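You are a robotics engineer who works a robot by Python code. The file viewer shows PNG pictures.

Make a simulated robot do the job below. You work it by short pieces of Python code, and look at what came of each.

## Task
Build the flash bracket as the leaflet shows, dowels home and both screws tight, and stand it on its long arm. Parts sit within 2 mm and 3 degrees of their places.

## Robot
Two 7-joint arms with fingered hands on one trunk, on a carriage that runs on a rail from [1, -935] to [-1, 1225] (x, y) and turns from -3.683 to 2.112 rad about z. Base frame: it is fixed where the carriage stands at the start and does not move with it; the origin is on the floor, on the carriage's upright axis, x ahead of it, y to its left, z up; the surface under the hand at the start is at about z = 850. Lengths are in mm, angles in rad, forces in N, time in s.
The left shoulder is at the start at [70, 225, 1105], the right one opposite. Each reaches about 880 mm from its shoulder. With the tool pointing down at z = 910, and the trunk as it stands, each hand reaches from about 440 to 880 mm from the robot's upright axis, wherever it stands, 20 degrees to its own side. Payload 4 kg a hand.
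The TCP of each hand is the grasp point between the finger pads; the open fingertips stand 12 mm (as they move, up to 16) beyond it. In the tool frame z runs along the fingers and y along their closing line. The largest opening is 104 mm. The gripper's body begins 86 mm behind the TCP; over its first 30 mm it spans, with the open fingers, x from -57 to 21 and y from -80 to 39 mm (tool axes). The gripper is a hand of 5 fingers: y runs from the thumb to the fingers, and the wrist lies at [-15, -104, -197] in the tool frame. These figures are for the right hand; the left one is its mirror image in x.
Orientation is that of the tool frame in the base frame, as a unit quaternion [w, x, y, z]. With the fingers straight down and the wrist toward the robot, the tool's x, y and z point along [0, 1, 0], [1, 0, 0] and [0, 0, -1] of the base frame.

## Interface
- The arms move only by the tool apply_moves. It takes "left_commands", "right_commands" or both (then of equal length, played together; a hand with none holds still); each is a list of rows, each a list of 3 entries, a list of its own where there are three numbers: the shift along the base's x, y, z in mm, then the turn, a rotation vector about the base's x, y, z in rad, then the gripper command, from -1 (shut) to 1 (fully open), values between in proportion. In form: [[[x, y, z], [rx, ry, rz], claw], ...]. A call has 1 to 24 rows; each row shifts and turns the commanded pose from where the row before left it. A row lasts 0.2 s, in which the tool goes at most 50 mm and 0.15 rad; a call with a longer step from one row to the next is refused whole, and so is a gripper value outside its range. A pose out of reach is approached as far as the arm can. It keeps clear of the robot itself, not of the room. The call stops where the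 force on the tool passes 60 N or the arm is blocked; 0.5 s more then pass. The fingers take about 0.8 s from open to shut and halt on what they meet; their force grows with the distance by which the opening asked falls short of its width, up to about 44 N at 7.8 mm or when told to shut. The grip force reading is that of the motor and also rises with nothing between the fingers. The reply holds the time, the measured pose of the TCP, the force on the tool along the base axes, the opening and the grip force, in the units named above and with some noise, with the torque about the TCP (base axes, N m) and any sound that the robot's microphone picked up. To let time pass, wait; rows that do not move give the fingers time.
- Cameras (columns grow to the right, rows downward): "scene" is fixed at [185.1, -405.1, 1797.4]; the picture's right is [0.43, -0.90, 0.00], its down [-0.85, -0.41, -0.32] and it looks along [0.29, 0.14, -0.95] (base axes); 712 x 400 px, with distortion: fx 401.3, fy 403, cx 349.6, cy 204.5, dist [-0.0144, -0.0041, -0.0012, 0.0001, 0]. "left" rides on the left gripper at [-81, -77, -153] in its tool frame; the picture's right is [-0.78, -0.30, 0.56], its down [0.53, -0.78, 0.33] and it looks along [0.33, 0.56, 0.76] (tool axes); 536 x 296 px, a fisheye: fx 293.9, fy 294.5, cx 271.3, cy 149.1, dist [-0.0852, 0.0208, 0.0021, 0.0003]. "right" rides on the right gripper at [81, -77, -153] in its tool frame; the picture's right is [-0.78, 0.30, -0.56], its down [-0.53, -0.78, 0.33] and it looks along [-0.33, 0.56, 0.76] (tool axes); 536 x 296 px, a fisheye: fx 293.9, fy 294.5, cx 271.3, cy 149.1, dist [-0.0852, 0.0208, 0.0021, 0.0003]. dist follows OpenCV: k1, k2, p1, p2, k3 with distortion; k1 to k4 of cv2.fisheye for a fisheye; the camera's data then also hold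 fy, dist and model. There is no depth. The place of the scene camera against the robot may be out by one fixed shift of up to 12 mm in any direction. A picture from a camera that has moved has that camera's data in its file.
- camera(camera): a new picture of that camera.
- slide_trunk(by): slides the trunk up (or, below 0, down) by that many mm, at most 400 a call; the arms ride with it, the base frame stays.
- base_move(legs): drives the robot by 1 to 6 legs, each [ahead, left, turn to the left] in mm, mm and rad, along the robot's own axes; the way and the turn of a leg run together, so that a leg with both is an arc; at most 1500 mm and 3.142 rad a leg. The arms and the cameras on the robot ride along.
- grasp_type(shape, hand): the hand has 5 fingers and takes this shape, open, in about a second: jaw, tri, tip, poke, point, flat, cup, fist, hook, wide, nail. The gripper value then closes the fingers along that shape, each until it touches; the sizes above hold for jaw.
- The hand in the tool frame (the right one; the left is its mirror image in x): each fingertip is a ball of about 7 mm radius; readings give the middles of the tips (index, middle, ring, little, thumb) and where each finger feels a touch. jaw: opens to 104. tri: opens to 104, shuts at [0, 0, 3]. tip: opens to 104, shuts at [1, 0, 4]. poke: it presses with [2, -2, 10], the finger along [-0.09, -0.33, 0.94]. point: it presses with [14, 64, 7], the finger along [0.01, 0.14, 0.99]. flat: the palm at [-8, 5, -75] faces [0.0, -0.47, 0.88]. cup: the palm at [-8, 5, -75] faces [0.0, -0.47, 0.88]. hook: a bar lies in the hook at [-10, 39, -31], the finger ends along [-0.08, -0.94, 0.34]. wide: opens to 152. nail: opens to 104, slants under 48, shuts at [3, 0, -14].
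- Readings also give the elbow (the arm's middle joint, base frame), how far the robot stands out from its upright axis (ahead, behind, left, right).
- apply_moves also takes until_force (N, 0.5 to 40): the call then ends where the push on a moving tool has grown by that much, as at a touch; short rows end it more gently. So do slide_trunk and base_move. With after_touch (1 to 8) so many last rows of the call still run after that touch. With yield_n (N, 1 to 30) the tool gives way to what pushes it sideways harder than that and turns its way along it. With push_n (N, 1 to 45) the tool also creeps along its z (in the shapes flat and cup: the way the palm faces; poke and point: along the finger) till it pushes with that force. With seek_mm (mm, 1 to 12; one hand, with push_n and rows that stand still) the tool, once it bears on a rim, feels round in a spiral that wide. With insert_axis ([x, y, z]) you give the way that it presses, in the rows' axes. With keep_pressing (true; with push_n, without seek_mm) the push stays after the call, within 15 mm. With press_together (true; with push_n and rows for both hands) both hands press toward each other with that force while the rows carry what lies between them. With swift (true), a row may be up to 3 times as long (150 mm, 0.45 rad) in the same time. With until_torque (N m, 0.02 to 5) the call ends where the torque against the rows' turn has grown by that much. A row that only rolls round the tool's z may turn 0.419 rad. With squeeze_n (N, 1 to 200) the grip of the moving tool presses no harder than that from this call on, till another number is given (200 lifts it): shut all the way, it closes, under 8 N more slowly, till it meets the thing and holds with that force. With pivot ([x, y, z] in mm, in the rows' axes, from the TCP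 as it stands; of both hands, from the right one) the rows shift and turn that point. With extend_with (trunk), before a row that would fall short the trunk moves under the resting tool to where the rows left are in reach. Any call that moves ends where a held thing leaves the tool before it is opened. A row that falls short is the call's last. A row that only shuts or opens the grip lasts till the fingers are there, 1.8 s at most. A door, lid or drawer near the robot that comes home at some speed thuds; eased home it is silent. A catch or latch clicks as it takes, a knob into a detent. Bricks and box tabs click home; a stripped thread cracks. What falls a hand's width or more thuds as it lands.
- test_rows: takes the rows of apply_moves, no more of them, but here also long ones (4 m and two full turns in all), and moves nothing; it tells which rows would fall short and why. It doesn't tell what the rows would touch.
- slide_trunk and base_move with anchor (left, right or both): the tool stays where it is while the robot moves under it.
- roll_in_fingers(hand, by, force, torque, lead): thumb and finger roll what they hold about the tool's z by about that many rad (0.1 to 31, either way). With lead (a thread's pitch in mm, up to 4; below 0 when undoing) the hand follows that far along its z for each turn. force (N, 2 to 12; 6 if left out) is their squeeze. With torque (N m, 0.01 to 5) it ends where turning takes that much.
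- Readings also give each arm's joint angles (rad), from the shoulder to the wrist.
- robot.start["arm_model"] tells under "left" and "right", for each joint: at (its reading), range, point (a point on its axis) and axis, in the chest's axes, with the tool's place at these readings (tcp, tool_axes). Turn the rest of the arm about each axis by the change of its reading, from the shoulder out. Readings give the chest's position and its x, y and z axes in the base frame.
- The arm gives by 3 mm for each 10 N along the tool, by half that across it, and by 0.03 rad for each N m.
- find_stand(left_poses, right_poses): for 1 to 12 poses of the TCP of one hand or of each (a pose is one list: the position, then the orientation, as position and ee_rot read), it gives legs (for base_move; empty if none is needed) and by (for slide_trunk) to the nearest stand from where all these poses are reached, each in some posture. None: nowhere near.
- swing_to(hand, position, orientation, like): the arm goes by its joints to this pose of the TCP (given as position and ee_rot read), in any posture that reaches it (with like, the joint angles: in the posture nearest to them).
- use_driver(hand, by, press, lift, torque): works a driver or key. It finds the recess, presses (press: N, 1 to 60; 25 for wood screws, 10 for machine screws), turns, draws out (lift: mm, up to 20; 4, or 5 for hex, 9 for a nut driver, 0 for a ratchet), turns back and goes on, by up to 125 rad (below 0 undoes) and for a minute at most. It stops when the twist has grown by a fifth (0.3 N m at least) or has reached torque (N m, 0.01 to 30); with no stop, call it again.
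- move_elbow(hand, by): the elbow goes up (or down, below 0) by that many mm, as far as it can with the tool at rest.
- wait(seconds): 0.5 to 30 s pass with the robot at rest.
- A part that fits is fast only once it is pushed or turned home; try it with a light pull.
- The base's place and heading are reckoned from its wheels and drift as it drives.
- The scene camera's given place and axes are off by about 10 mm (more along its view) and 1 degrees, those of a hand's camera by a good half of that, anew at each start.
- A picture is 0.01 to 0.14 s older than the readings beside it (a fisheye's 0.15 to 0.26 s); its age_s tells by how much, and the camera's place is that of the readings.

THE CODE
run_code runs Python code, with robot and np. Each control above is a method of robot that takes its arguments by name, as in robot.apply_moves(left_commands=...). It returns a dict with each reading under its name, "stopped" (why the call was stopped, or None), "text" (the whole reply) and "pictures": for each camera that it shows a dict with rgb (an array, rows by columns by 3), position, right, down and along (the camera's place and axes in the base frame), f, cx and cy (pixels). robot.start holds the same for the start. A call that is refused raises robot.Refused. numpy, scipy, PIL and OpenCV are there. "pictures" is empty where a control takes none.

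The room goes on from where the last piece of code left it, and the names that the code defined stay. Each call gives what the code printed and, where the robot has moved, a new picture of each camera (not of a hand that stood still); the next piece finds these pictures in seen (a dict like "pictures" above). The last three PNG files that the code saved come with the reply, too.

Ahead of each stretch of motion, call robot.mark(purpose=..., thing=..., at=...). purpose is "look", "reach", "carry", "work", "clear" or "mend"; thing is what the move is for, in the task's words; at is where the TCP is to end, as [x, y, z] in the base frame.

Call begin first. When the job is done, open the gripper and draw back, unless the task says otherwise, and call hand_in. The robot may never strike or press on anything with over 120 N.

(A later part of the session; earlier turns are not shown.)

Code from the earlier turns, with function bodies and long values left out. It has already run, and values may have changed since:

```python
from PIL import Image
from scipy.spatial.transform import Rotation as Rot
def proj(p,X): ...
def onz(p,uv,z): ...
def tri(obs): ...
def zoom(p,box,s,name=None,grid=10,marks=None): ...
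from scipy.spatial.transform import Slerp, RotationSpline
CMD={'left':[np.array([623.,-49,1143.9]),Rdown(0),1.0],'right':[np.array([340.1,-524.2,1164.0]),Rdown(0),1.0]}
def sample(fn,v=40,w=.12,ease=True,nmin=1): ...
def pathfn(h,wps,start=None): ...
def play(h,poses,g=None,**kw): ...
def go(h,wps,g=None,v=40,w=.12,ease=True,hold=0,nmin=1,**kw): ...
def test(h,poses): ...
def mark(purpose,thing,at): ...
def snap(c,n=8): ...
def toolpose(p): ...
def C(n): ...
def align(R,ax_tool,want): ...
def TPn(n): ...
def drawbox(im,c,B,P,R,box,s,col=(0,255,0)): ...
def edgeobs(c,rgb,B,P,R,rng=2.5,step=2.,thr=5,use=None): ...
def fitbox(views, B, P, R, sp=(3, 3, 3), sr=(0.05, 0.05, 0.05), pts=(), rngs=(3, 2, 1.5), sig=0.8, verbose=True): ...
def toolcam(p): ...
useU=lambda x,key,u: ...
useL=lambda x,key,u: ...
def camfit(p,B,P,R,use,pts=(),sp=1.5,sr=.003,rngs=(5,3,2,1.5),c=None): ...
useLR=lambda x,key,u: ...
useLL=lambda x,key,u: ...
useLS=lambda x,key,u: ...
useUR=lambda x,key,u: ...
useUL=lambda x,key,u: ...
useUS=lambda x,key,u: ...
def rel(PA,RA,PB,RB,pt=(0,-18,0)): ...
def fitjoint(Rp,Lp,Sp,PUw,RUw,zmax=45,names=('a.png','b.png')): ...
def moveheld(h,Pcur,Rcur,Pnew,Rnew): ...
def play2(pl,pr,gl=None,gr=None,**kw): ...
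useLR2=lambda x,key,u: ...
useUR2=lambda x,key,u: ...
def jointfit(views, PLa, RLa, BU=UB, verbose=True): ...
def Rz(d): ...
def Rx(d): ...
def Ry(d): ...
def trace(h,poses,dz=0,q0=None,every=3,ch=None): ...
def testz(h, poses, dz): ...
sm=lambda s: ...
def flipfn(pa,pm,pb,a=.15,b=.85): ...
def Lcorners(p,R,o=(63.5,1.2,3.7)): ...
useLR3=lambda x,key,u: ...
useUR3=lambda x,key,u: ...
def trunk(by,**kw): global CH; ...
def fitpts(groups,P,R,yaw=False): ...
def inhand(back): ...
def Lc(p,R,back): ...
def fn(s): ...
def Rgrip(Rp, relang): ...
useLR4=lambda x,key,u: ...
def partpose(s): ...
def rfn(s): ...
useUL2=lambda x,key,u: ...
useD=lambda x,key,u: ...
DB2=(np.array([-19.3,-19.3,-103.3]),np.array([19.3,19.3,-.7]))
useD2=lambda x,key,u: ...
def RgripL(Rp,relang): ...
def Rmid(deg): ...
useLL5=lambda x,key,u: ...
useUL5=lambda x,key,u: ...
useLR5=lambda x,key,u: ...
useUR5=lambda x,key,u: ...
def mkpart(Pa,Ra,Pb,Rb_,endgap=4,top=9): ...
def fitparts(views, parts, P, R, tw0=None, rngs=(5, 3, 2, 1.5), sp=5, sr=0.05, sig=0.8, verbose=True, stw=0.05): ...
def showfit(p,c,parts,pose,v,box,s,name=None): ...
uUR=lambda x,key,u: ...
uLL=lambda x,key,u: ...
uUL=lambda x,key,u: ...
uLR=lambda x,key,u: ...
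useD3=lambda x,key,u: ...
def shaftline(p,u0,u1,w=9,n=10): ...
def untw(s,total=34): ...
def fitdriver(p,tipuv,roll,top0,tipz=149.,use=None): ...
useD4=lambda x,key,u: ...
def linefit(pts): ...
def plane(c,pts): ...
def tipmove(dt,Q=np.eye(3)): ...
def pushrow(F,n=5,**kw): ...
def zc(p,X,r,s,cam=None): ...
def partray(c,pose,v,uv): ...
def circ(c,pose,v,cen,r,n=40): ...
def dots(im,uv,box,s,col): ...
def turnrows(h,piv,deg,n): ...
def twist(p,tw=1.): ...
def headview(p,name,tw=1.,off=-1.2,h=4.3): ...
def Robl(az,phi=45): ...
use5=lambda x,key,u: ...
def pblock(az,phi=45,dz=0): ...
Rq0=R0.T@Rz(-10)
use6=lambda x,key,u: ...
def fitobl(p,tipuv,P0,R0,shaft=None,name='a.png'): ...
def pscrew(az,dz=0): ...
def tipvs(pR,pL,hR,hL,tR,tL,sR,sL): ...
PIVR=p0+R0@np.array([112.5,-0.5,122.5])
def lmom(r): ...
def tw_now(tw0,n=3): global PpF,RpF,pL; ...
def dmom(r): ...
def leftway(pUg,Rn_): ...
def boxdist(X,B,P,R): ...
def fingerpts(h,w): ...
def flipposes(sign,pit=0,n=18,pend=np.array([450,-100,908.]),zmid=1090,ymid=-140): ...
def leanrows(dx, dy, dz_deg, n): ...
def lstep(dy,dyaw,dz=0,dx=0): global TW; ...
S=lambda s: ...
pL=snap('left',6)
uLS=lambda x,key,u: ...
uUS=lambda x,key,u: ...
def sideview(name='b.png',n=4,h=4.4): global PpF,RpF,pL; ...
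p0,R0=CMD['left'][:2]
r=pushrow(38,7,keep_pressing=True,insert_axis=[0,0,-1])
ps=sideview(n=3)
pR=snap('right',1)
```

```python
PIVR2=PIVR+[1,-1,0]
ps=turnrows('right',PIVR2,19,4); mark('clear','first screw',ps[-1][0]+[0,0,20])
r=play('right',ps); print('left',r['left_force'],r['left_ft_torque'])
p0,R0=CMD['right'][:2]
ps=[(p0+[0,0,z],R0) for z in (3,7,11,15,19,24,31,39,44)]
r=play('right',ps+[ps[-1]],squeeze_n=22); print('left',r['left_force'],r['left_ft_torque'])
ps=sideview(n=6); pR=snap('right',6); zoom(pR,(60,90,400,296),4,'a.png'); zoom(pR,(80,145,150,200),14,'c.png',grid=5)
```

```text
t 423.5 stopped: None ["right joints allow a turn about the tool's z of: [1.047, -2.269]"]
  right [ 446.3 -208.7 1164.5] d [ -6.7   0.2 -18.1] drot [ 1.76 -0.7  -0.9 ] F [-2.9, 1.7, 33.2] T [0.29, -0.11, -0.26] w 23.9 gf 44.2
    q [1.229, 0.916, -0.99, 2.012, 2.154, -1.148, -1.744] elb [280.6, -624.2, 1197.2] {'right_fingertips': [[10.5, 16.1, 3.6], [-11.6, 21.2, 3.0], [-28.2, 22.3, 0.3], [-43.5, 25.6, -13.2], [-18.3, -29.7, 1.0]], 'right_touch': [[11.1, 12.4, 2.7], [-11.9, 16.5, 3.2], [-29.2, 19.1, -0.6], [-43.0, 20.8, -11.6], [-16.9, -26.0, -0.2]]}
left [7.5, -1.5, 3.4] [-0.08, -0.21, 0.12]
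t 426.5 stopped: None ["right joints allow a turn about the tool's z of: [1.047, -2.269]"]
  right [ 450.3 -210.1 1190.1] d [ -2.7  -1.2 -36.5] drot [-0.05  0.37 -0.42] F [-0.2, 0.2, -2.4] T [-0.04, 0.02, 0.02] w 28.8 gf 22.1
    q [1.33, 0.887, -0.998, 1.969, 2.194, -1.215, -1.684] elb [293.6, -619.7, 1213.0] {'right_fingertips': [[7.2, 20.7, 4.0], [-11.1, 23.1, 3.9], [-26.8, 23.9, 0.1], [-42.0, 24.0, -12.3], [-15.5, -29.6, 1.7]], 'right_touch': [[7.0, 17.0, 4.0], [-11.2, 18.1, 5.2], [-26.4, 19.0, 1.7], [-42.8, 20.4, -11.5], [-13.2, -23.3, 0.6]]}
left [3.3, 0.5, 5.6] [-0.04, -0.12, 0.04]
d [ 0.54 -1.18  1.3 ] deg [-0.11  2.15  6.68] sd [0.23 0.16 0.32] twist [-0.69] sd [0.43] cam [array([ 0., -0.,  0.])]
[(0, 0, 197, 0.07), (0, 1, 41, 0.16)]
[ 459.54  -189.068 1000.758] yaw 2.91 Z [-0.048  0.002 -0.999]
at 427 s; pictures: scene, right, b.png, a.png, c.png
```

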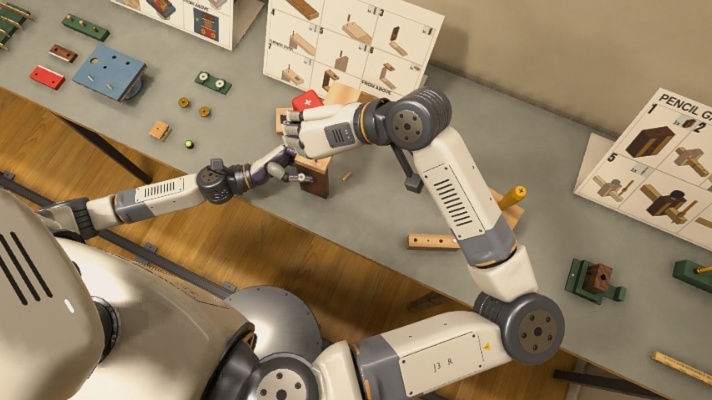

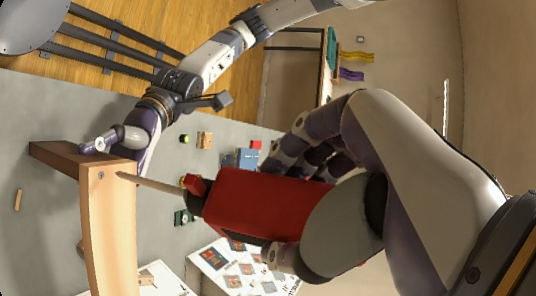

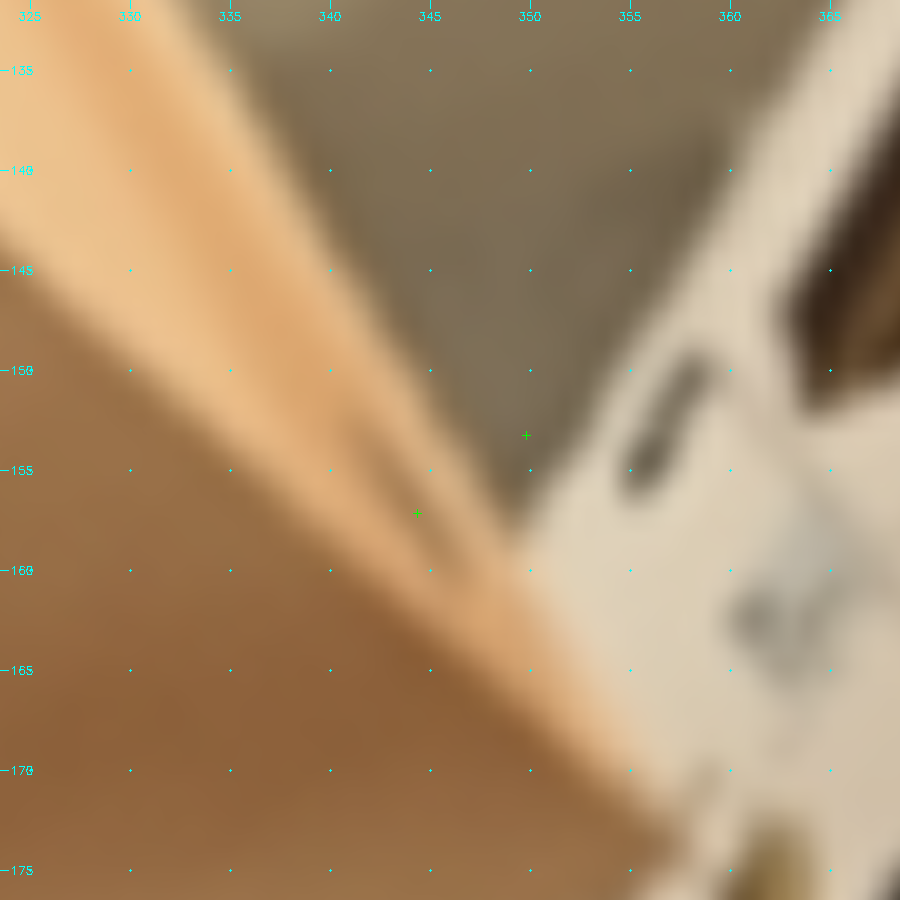

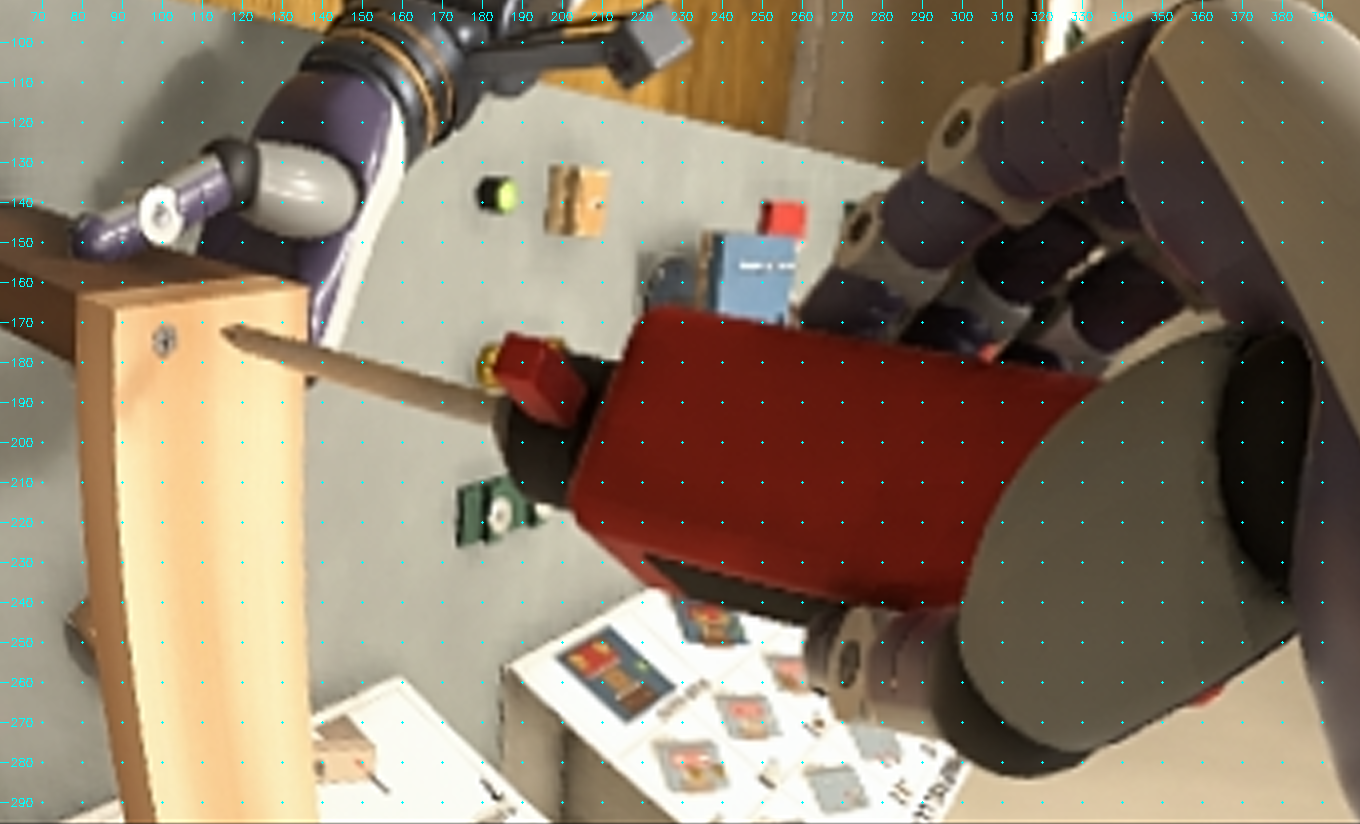

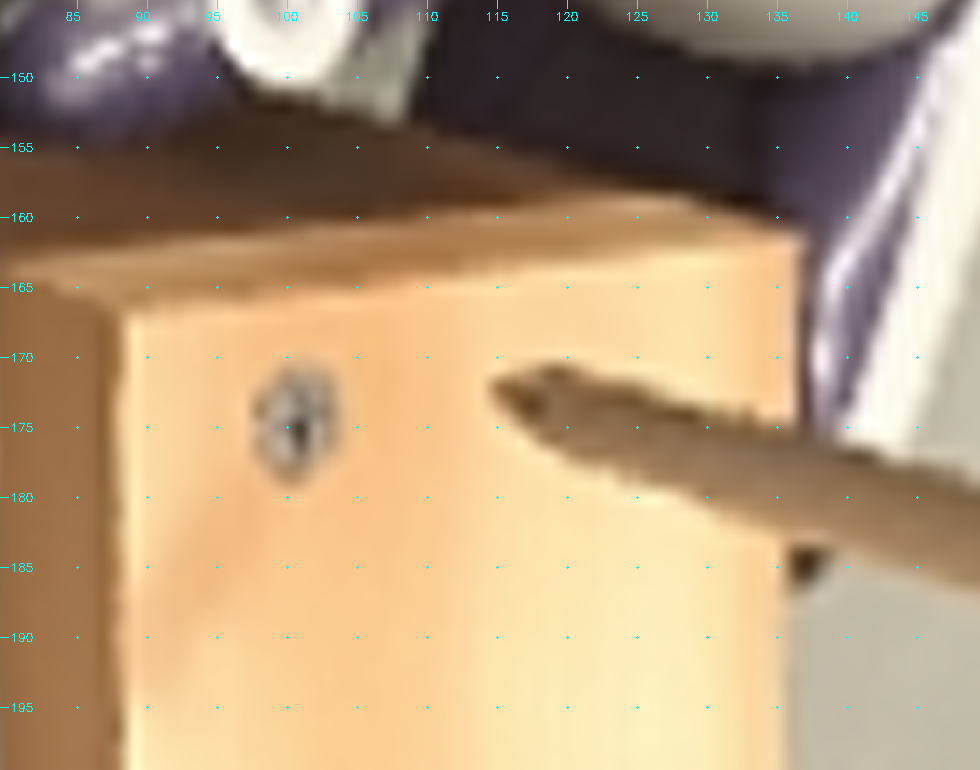

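```python
CMD['right'][0]=np.array([CMD['right'][0][0],CMD['right'][0][1],1188.1])
Qz=Rot.from_rotvec([0,0,np.radians(-6)]).as_matrix(); Rq1=Rot.from_rotvec(np.array([.707,0,.707])*np.radians(-5)).as_matrix()@Qz@Rq0
c0=np.array([-14.5,-3,-3]); Pq1=c0+Rq1@[0,0,50]
def fitobl(p,tipuv,P0,R0,name='a.png',sp=4):
    tc=toolcam(p)
    use=lambda x,key,u: (key==(2,0,1) and 232<u[0]<258) or (key==(2,0,1) and 312<u[0]<332) or (key==(2,1,0) and 228<u[0]<255) or (key==(1,0,0) and 6<abs(x[1]-0)<14) or (key==(0,0,0) and abs(x[0])<12)
    P,R=fitbox([(tc,p['rgb'],use)],DB2,P0,R0,sp=(sp,sp,sp),sr=(.1,.1,.1),pts=[(tc,(0,0,-218),tipuv,.3)],rngs=(8,6,4,3,2))
    box=(100,90,400,296); im=zoom(p,box,4,marks=proj(tc,[P+R@[0,0,z] for z in(-218,-190,-160,-135)])); drawbox(im,tc,DB2,P,R,box,4); Image.fromarray(im).save(name)
    print('top',P,'grip',P+R@[0,0,-50],'tip',P+R@[0,0,-218],'axis',-R[:,2]); return P,R
Pd,Rd=fitobl(pR,(114.6,172.0),Pq1,Rq1)
TIP=Pd+Rd@[0,0,-218]; AX=-Rd[:,2]
Pt,Rt=toolpose(pR); print(Pt+Rt@TIP,Rt@Rd)
zoom(pL,(330,0,536,170),5,'b.png',grid=10,marks=proj(C(pL),[Pt+Rt@(TIP-AX*s) for s in (0,30,60,83)]))
```

```text
fit d [-3.81 -4.25 -0.48] deg [ 1.08 -0.4   6.69] sd [0.64 0.83 1.82 0.78 0.26 0.64] [(43, 0.14)]
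top [-53.241  -3.583 -39.059] grip [-18.324  -3.848  -3.271] tip [ 98.996  -4.74  116.975] axis [ 0.698 -0.005  0.716]
[ 458.341 -203.337 1038.118] [[ 0.557 -0.83   0.023]
 [ 0.83   0.557 -0.005]
 [-0.008  0.022  1.   ]]
at 427 s; pictures: a.png, b.png
```

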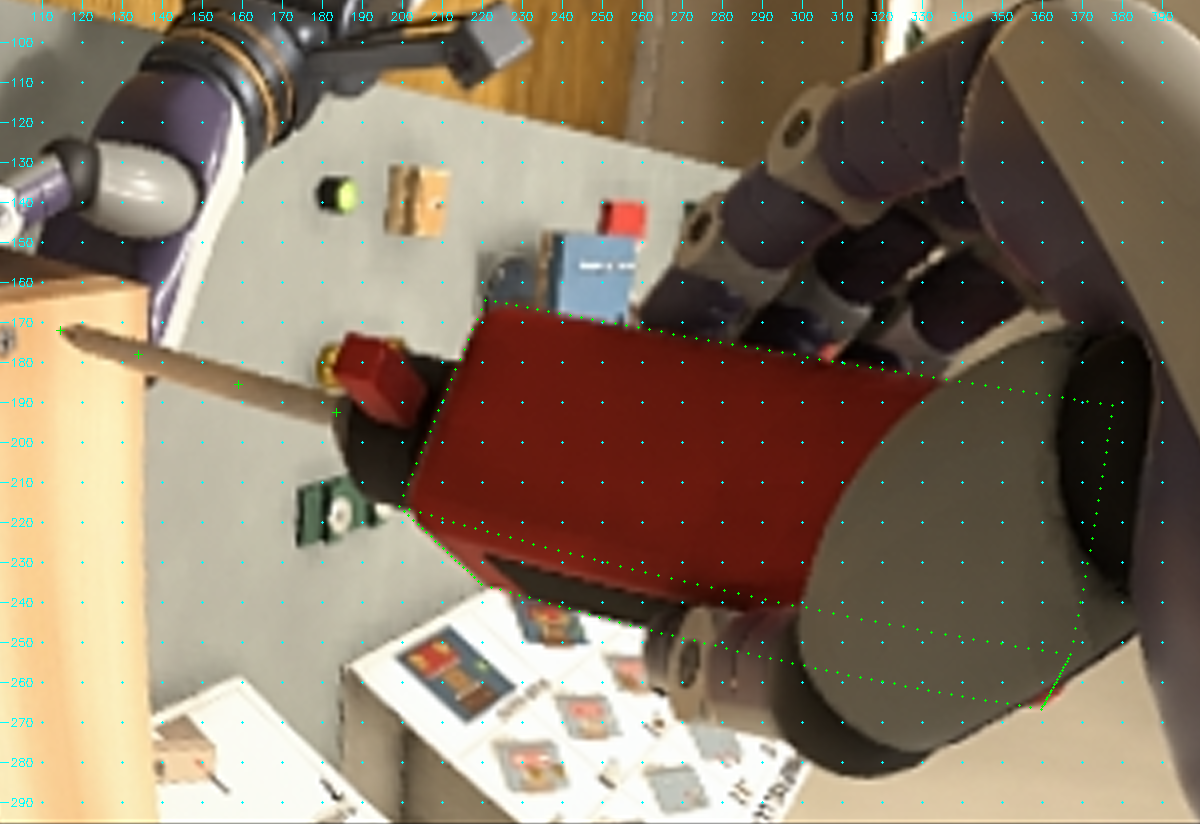

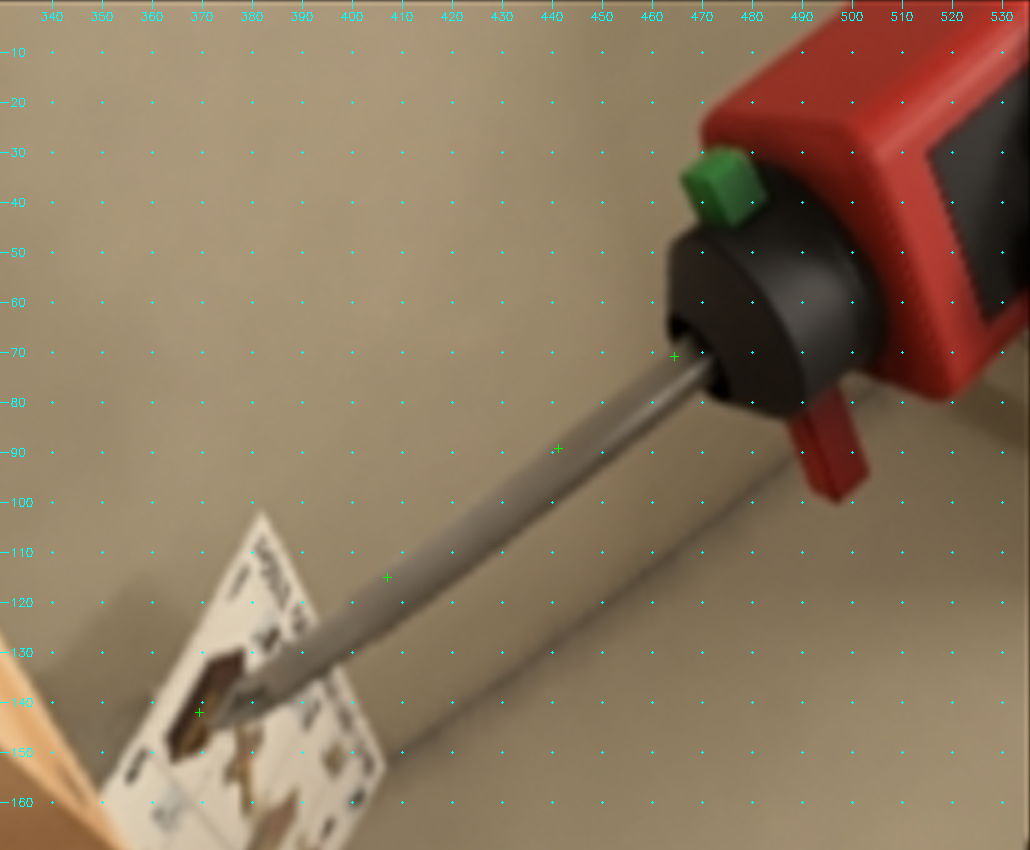

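```python
Rb=align(Robl(76),AX,[0,0,-1]); HBc=np.array([592.2,-525.,917.]); pb=HBc+[0,0,9]-Rb@TIP
p0,R0=CMD['right'][:2]; sl=Slerp([0,1],Rot.from_matrix([R0,Rb])); S=lambda s:sl(s).as_matrix()
wps=[(p0+[10,-70,2],S(.15)),((535,-420,1140),S(.8)),(pb+[-8,20,14],Rb),(pb,Rb)]
poses=sample(pathfn('right',wps),32,.11); print(len(poses),[tuple((p+R@TIP).round().astype(int).tolist()) for p,R in poses[::2]]); test('right',poses)
mark('carry','driver',pb)
r=play('right',poses+[poses[-1]])
pR=snap('right',6); pL=snap('left',6)
zoom(pR,(90,145,160,200),14,'a.png',grid=5); zoom(pL,(310,160,420,250),9,'b.png',grid=5)
```

```text
15 [(462, -216, 1036), (472, -276, 1037), (489, -322, 1031), (511, -362, 1016), (534, -402, 997), (559, -450, 974), (582, -501, 943), (592, -525, 926)]
every row is in reach
right fingertips at the last pose, as now bent (base frame): [[583.0, -499.0, 1072.0], [596.0, -500.0, 1085.0], [605.0, -501.0, 1099.0], [607.0, -502.0, 1118.0], [584.0, -551.0, 1089.0]]
t 430.2 stopped: None ["right joints allow a turn about the tool's z of: [0.349, -3.142]"]
  right [ 579.9 -521.1 1079.8] d [-2.7 -2.5  0.9] drot [ 0.    0.04 -0.14] F [-0.6, -0.3, -3.3] T [0.0, 0.03, 0.05] w 29.1 gf 21.6
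    q [1.079, 1.438, -1.11, 1.862, 1.745, -0.616, -1.309] elb [128.8, -697.8, 1234.9] {'right_fingertips': [[6.8, 19.4, 2.9], [-11.1, 23.1, 3.9], [-27.4, 24.9, -0.2], [-43.2, 25.1, -11.4], [-17.7, -28.3, 1.8]], 'right_touch': [[5.4, 16.2, 3.8], [-11.0, 17.4, 4.1], [-27.9, 19.8, 1.0], [-42.8, 22.5, -10.9], [-16.3, -23.6, 0.4]]}
at 430 s; pictures: scene, right, a.png, b.png
```

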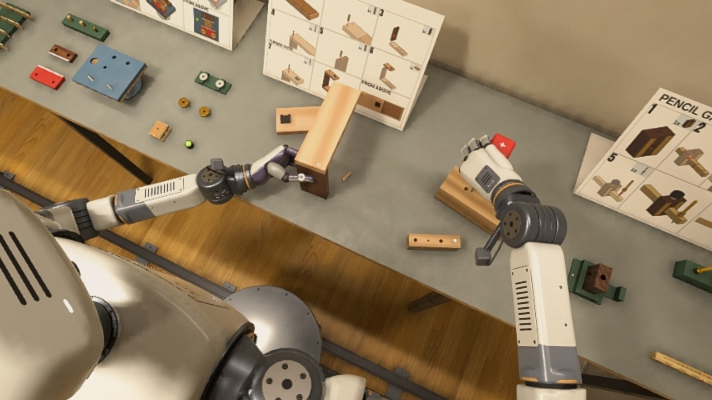

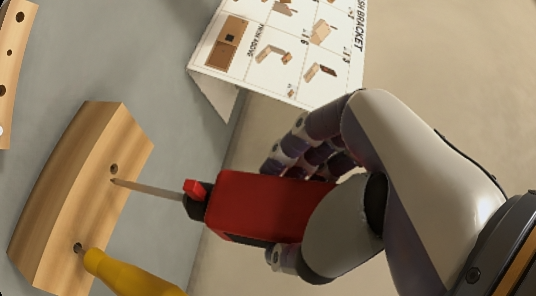

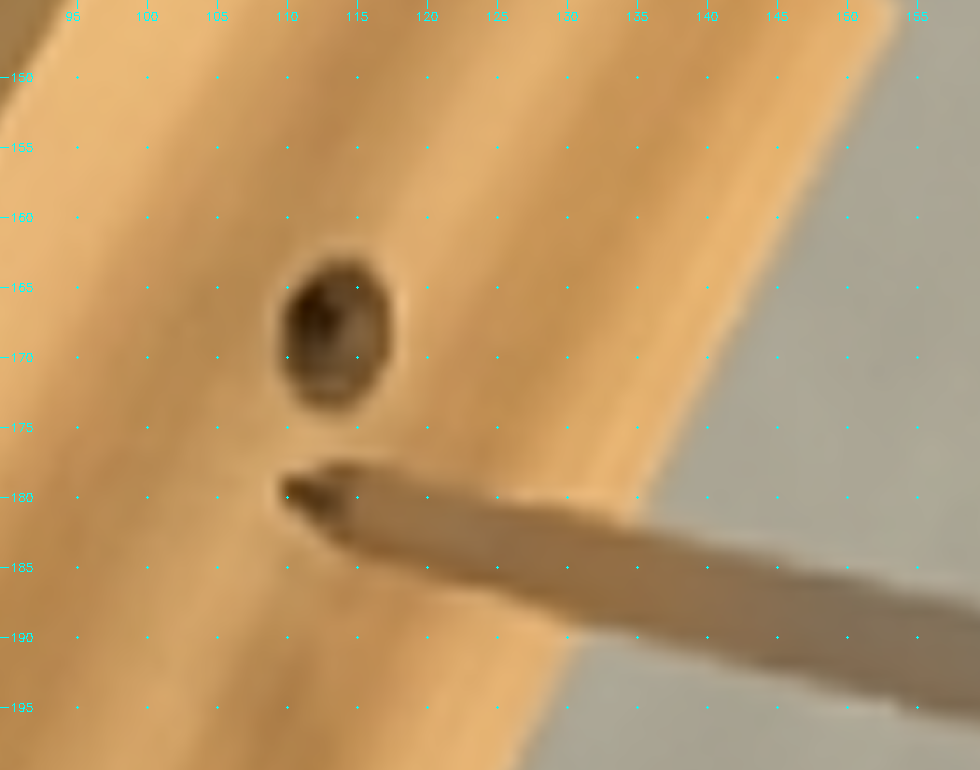

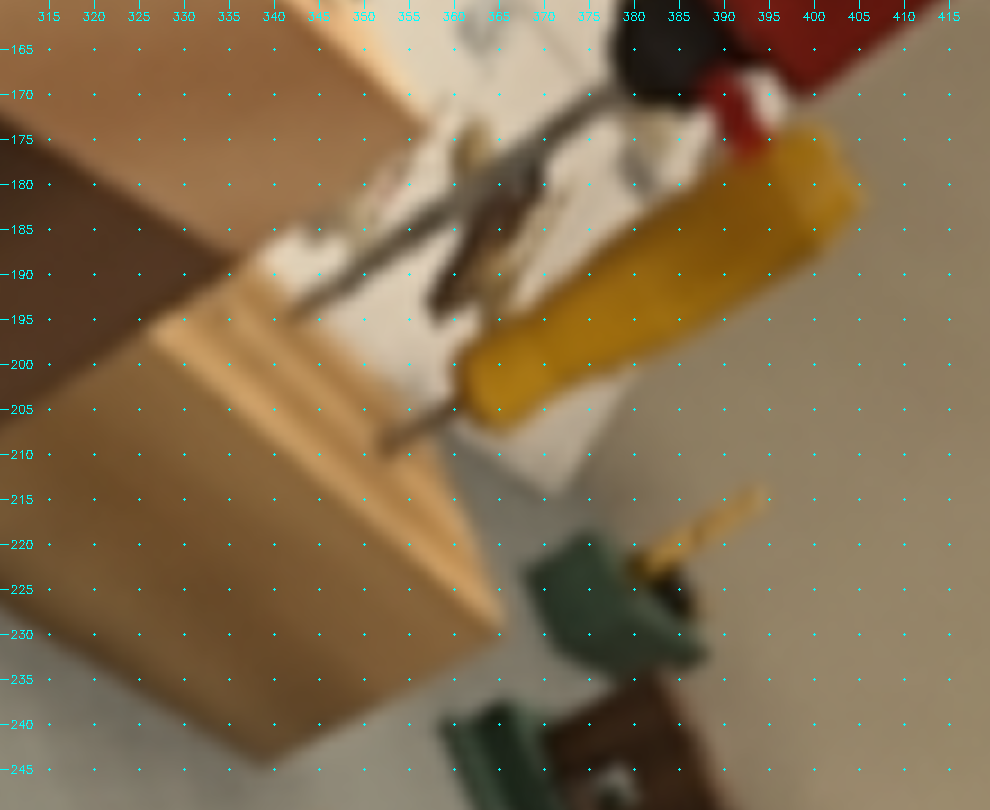

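```python
Rq1=Rot.from_rotvec([0,0,np.radians(-4)]).as_matrix()@Rd; Pq1=Pd+Rd@[0,0,-50]+Rq1@[0,0,50]
Pd,Rd=fitobl(pR,(109.4,179.3),Pq1,Rq1,sp=1.5)
TIP=Pd+Rd@[0,0,-218]; AX=-Rd[:,2]
Pt,Rt=toolpose(pR); Xt=Pt+Rt@TIP; Xh=onz(C(pR),(113.5,168.3),918.5)[0]; print(Xt,Xh,Xt-Xh,Rt@Rd)
print(tri([(C(pR),(109.4,179.3)),(C(pL),(340.8,195.0))]),proj(C(pL),[Xh,Xt]))
Xy=onz(C(pR),(77.5,246),918.5)[0]; print(Xy,proj(C(pL),Xy))
zoom(pL,(320,180,365,220),20,'b.png',grid=5,marks=proj(C(pL),[Xh,Xt,Xy]))
```

```text
fit d [-1.72  0.9  -0.38] deg [1.17 0.92 0.37] sd [0.45 0.54 1.16 0.58 0.21 0.52] [(43, 0.18)]
top [-54.86   -0.249 -39.444] grip [-19.458  -3.45   -4.281] tip [ 99.492 -14.204 113.869] axis [ 0.708 -0.064  0.703]
[ 583.771 -535.099  928.297] [ 592.467 -522.784  918.5  ] [ -8.697 -12.315   9.797] [[ 0.988  0.149  0.03 ]
 [-0.151  0.987  0.052]
 [-0.022 -0.056  0.998]]
(array([ 584.69 , -535.022,  926.978]), [array([-0.1, -0. ]), array([ 0. , -0.1])]) [[332.966 192.169]
 [341.603 194.998]]
[ 576.957 -605.658  918.5  ] [[351.156 208.299]]
at 430 s; pictures: a.png, b.png
```

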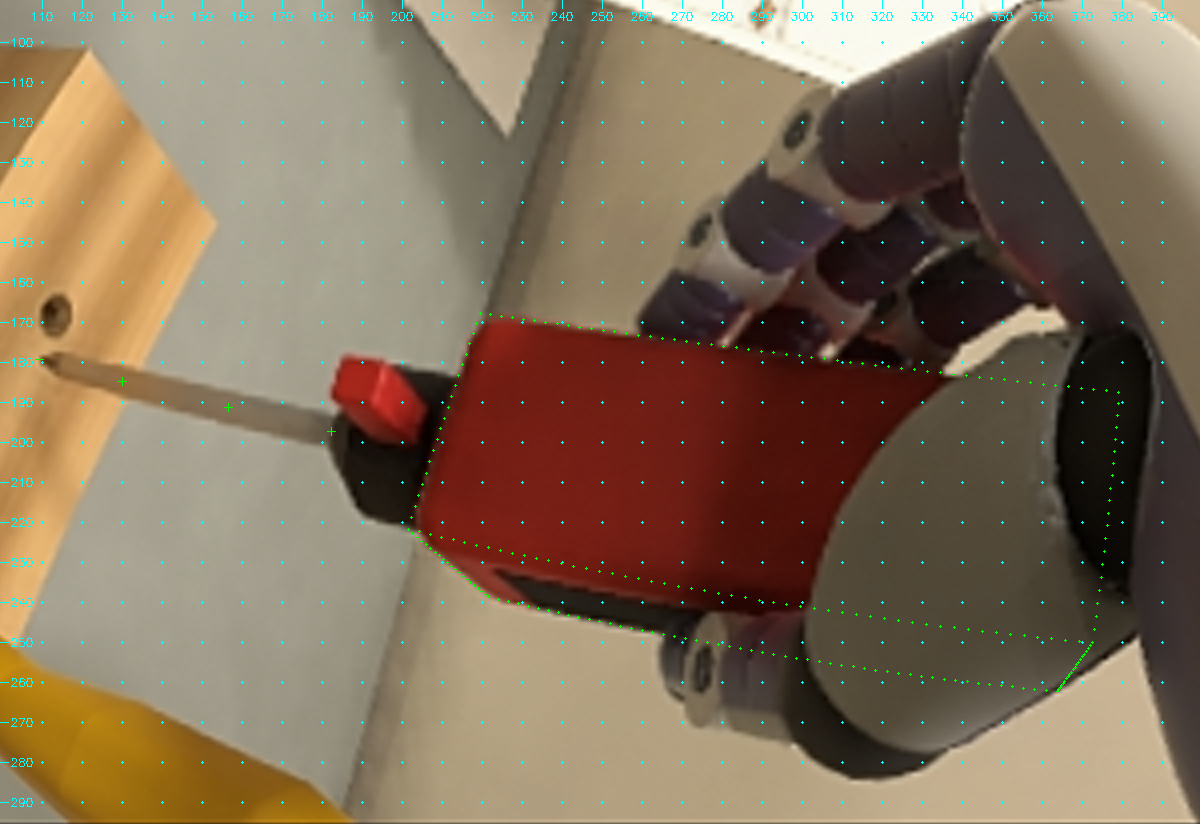

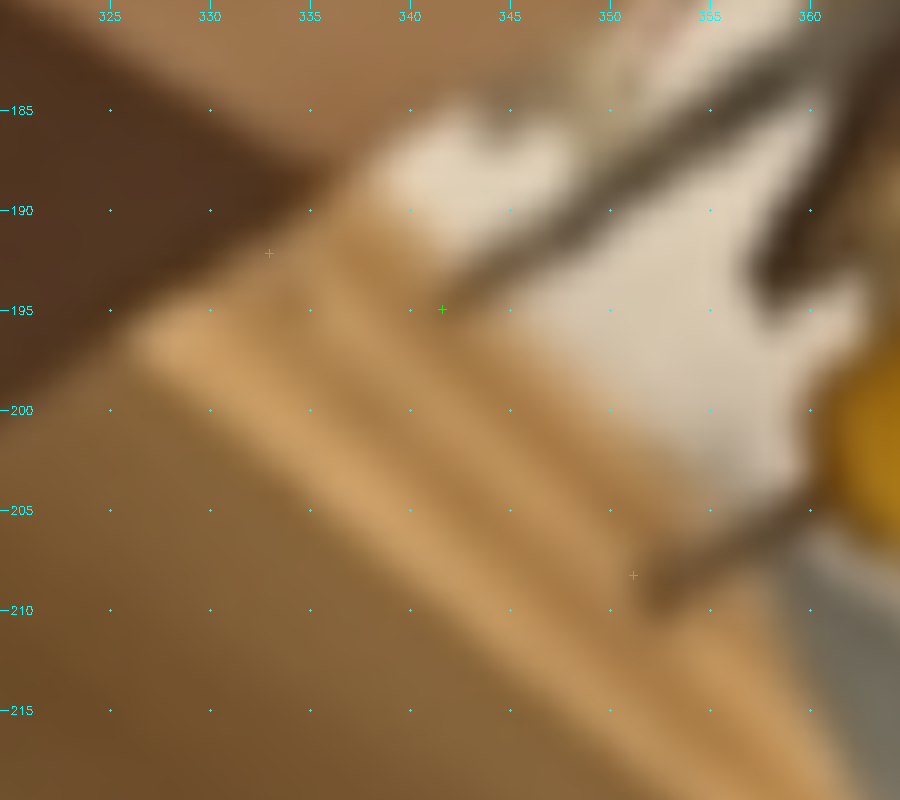

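```python
import inspect
p=snap('right',4); ps_=snap('scene',4)
zoom(p,(0,0,536,296),2.5,'a.png',grid=20)
zoom(ps_,(200,100,560,400),3.5,'b.png',grid=20)
pl=snap('left',2); zoom(pl,(0,0,536,296),2,'c.png',grid=0)
print(CMD, TIP, AX)
```

```text
{'left': [array([ 454.489, -185.595,  957.8  ]), array([[ 0.   ,  0.998,  0.058],
       [ 0.   ,  0.058, -0.998],
       [-1.   ,  0.   ,  0.   ]]), -1.0], 'right': [array([ 582.641, -518.567, 1078.882]), array([[-0.694,  0.242,  0.679],
       [ 0.177,  0.97 , -0.165],
       [-0.698,  0.005, -0.716]]), -1.0]} [ 99.492 -14.204 113.869] [ 0.708 -0.064  0.703]
at 430 s; pictures: a.png, b.png, c.png
```

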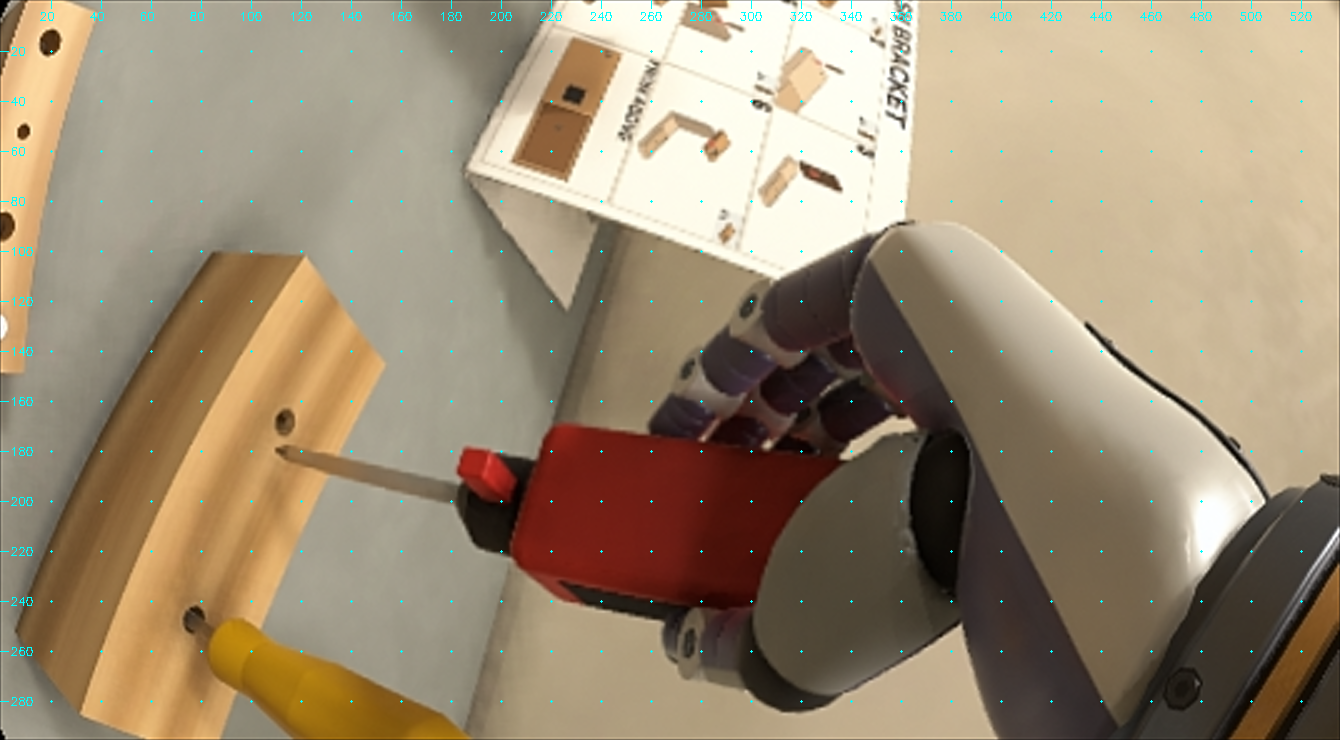

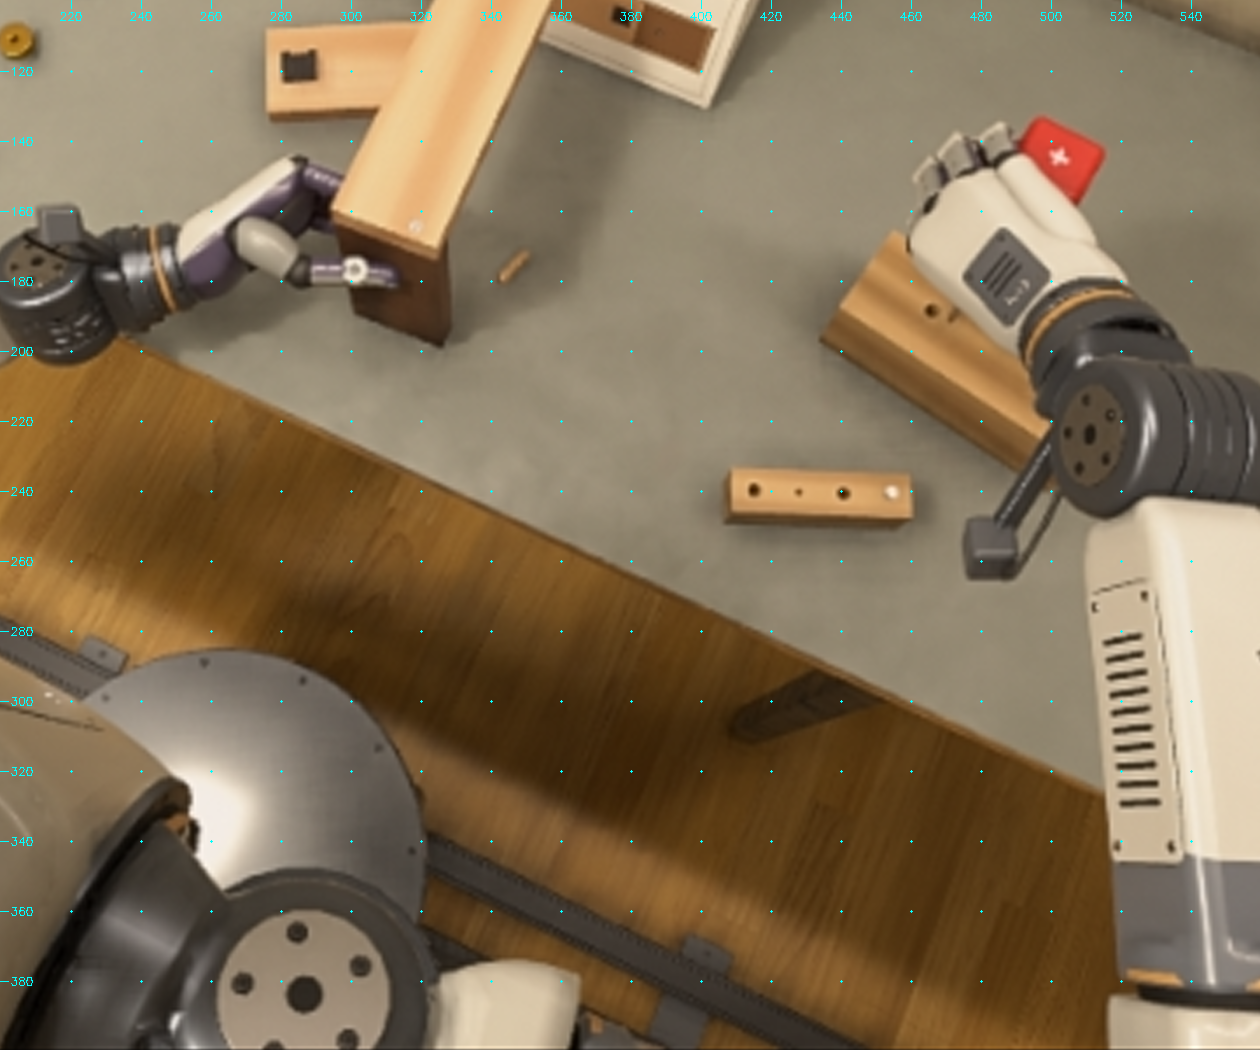

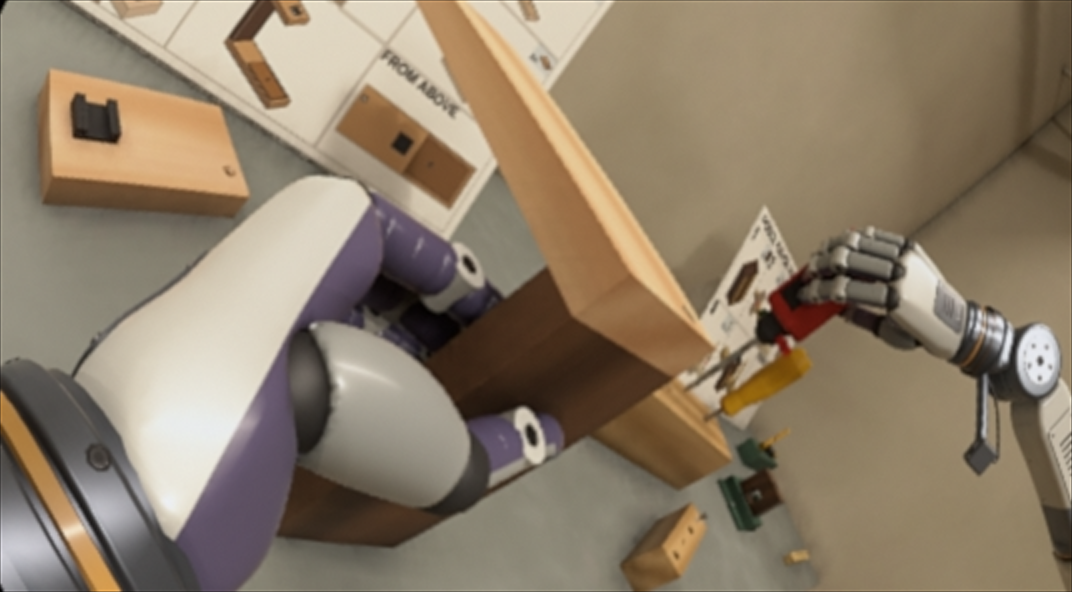

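```python
up=np.array([0.03,0.052,0.998]); Q=align(np.eye(3),up,[0,0,1])
tg=tipmove((8.3,12.3,-3.5),Q); print(tg[0])
mark('carry','driver',tg[0]+[0,0,-70])
r=go('right',[tg],v=6,w=.02,hold=2)
p=snap('right',4); ps_=snap('scene',6)
zoom(p,(90,145,150,205),14,'b.png',grid=5)
zoom(ps_,(445,170,495,210),20,'c.png',grid=5)
```

```text
[ 586.399 -514.14  1075.746]
t 432.2 stopped: None ["right joints allow a turn about the tool's z of: [0.349, -3.316]"]
  right [ 584.1 -516.  1076.7] d [-2.3 -1.9  1. ] drot [-0.04  0.01 -0.24] F [-0.3, -0.3, -3.2] T [0.04, 0.0, 0.03] w 29.2 gf 21.8
    q [1.047, 1.44, -1.112, 1.855, 1.815, -0.543, -1.365] elb [126.5, -697.9, 1233.8] {'right_mean force': [0.02, -0.32, -3.2], 'right_fingertips': [[7.6, 19.3, 3.3], [-11.3, 22.7, 4.2], [-27.4, 24.9, -0.2], [-43.5, 25.6, -13.3], [-17.0, -29.0, 0.6]], 'right_touch': [[6.9, 15.3, 3.8], [-11.8, 19.2, 3.7], [-28.3, 19.9, 0.8], [-43.0, 21.6, -12.1], [-15.2, -23.6, 1.7]]}
at 432 s; pictures: scene, right, b.png, c.png
```

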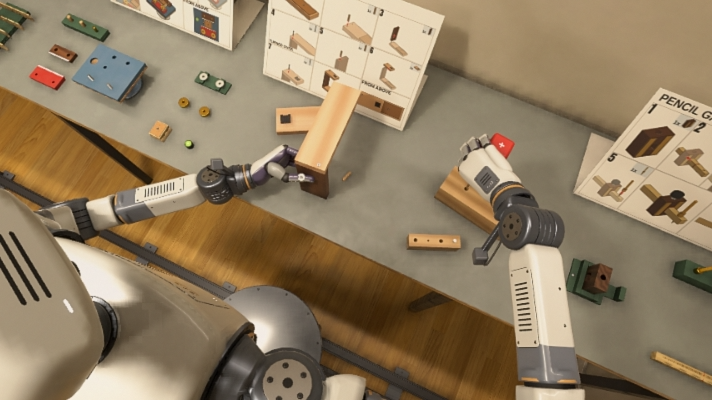

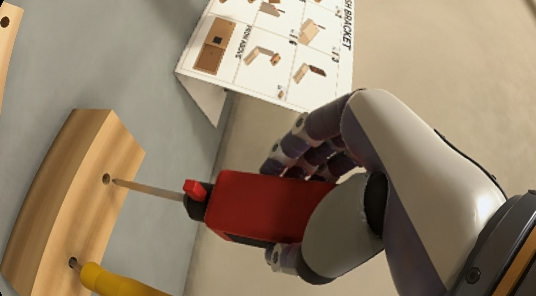

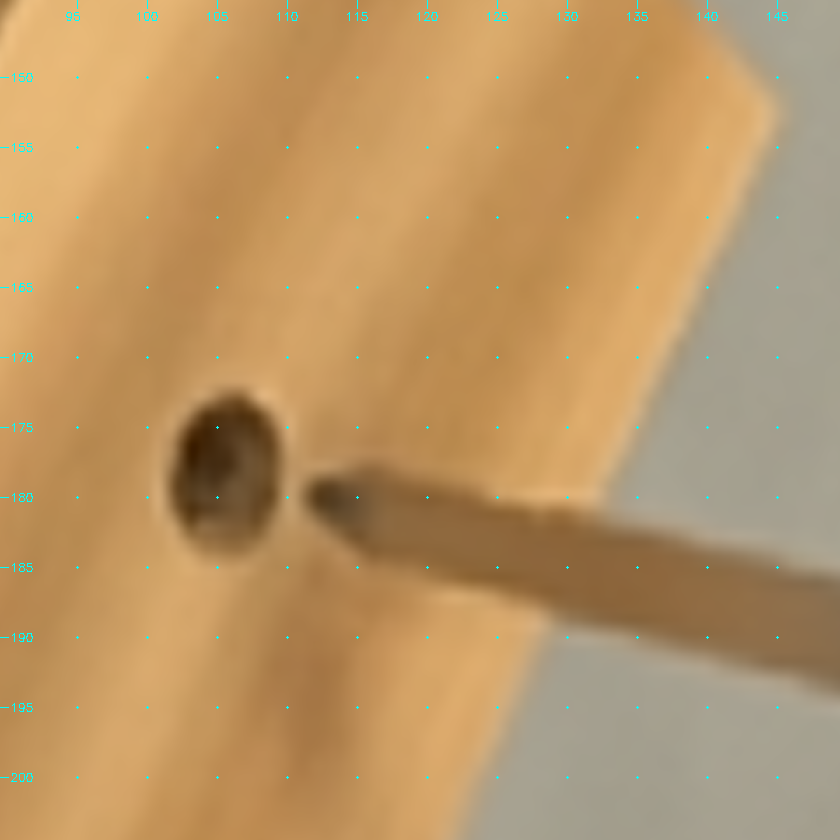

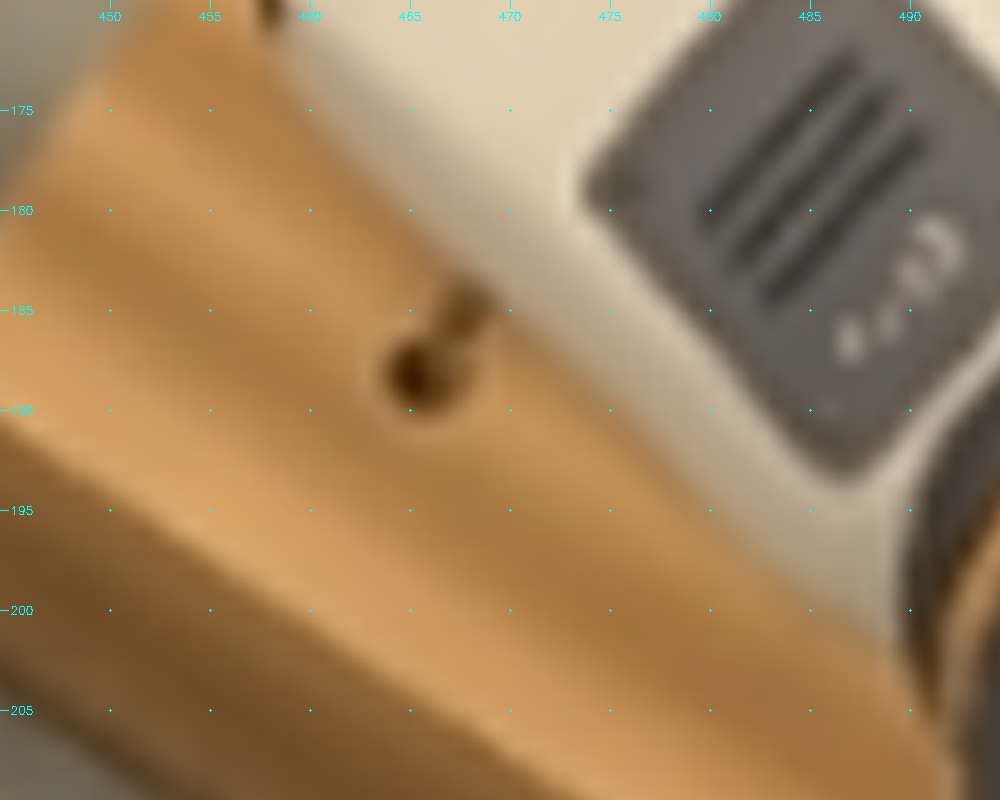

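```python
Pd,Rd=fitobl(p,(111.0,179.8),Pd,Rd)
TIP=Pd+Rd@[0,0,-218]; AX=-Rd[:,2]
Pt,Rt=toolpose(p); tipw=Pt+Rt@TIP
hole=onz(C(p),[(105.6,178.2)],918.5)[0]; print(tipw,hole,tipw-hole,'up',Rt@Rd[:,2])
cs=C(ps_); print('scene hole',onz(cs,[(465.9,188.2)],918.5), proj(cs,[onz(cs,[(465.9,188.2)],918.5)[0]+tipw-hole+k*Rt@Rd[:,2] for k in(0,5,10)]))
```

```text
fit d [0.13 0.11 0.54] deg [ 0.19 -0.6   0.49] sd [0.66 0.81 1.87 0.76 0.27 0.61] [(44, 0.13)]
top [-54.725  -0.135 -38.899] grip [-19.67   -3.151  -3.374] tip [ 98.117 -13.283 115.989] axis [ 0.701 -0.06   0.71 ]
[ 595.152 -523.399  924.718] [ 593.308 -523.568  918.5  ] [1.844 0.169 6.218] up [-0.011  0.     1.   ]
scene hole [[ 592.41  -522.484  918.5  ]] [[466.847 186.585]
 [467.444 185.855]
 [468.046 185.117]]
at 432 s; pictures: a.png
```

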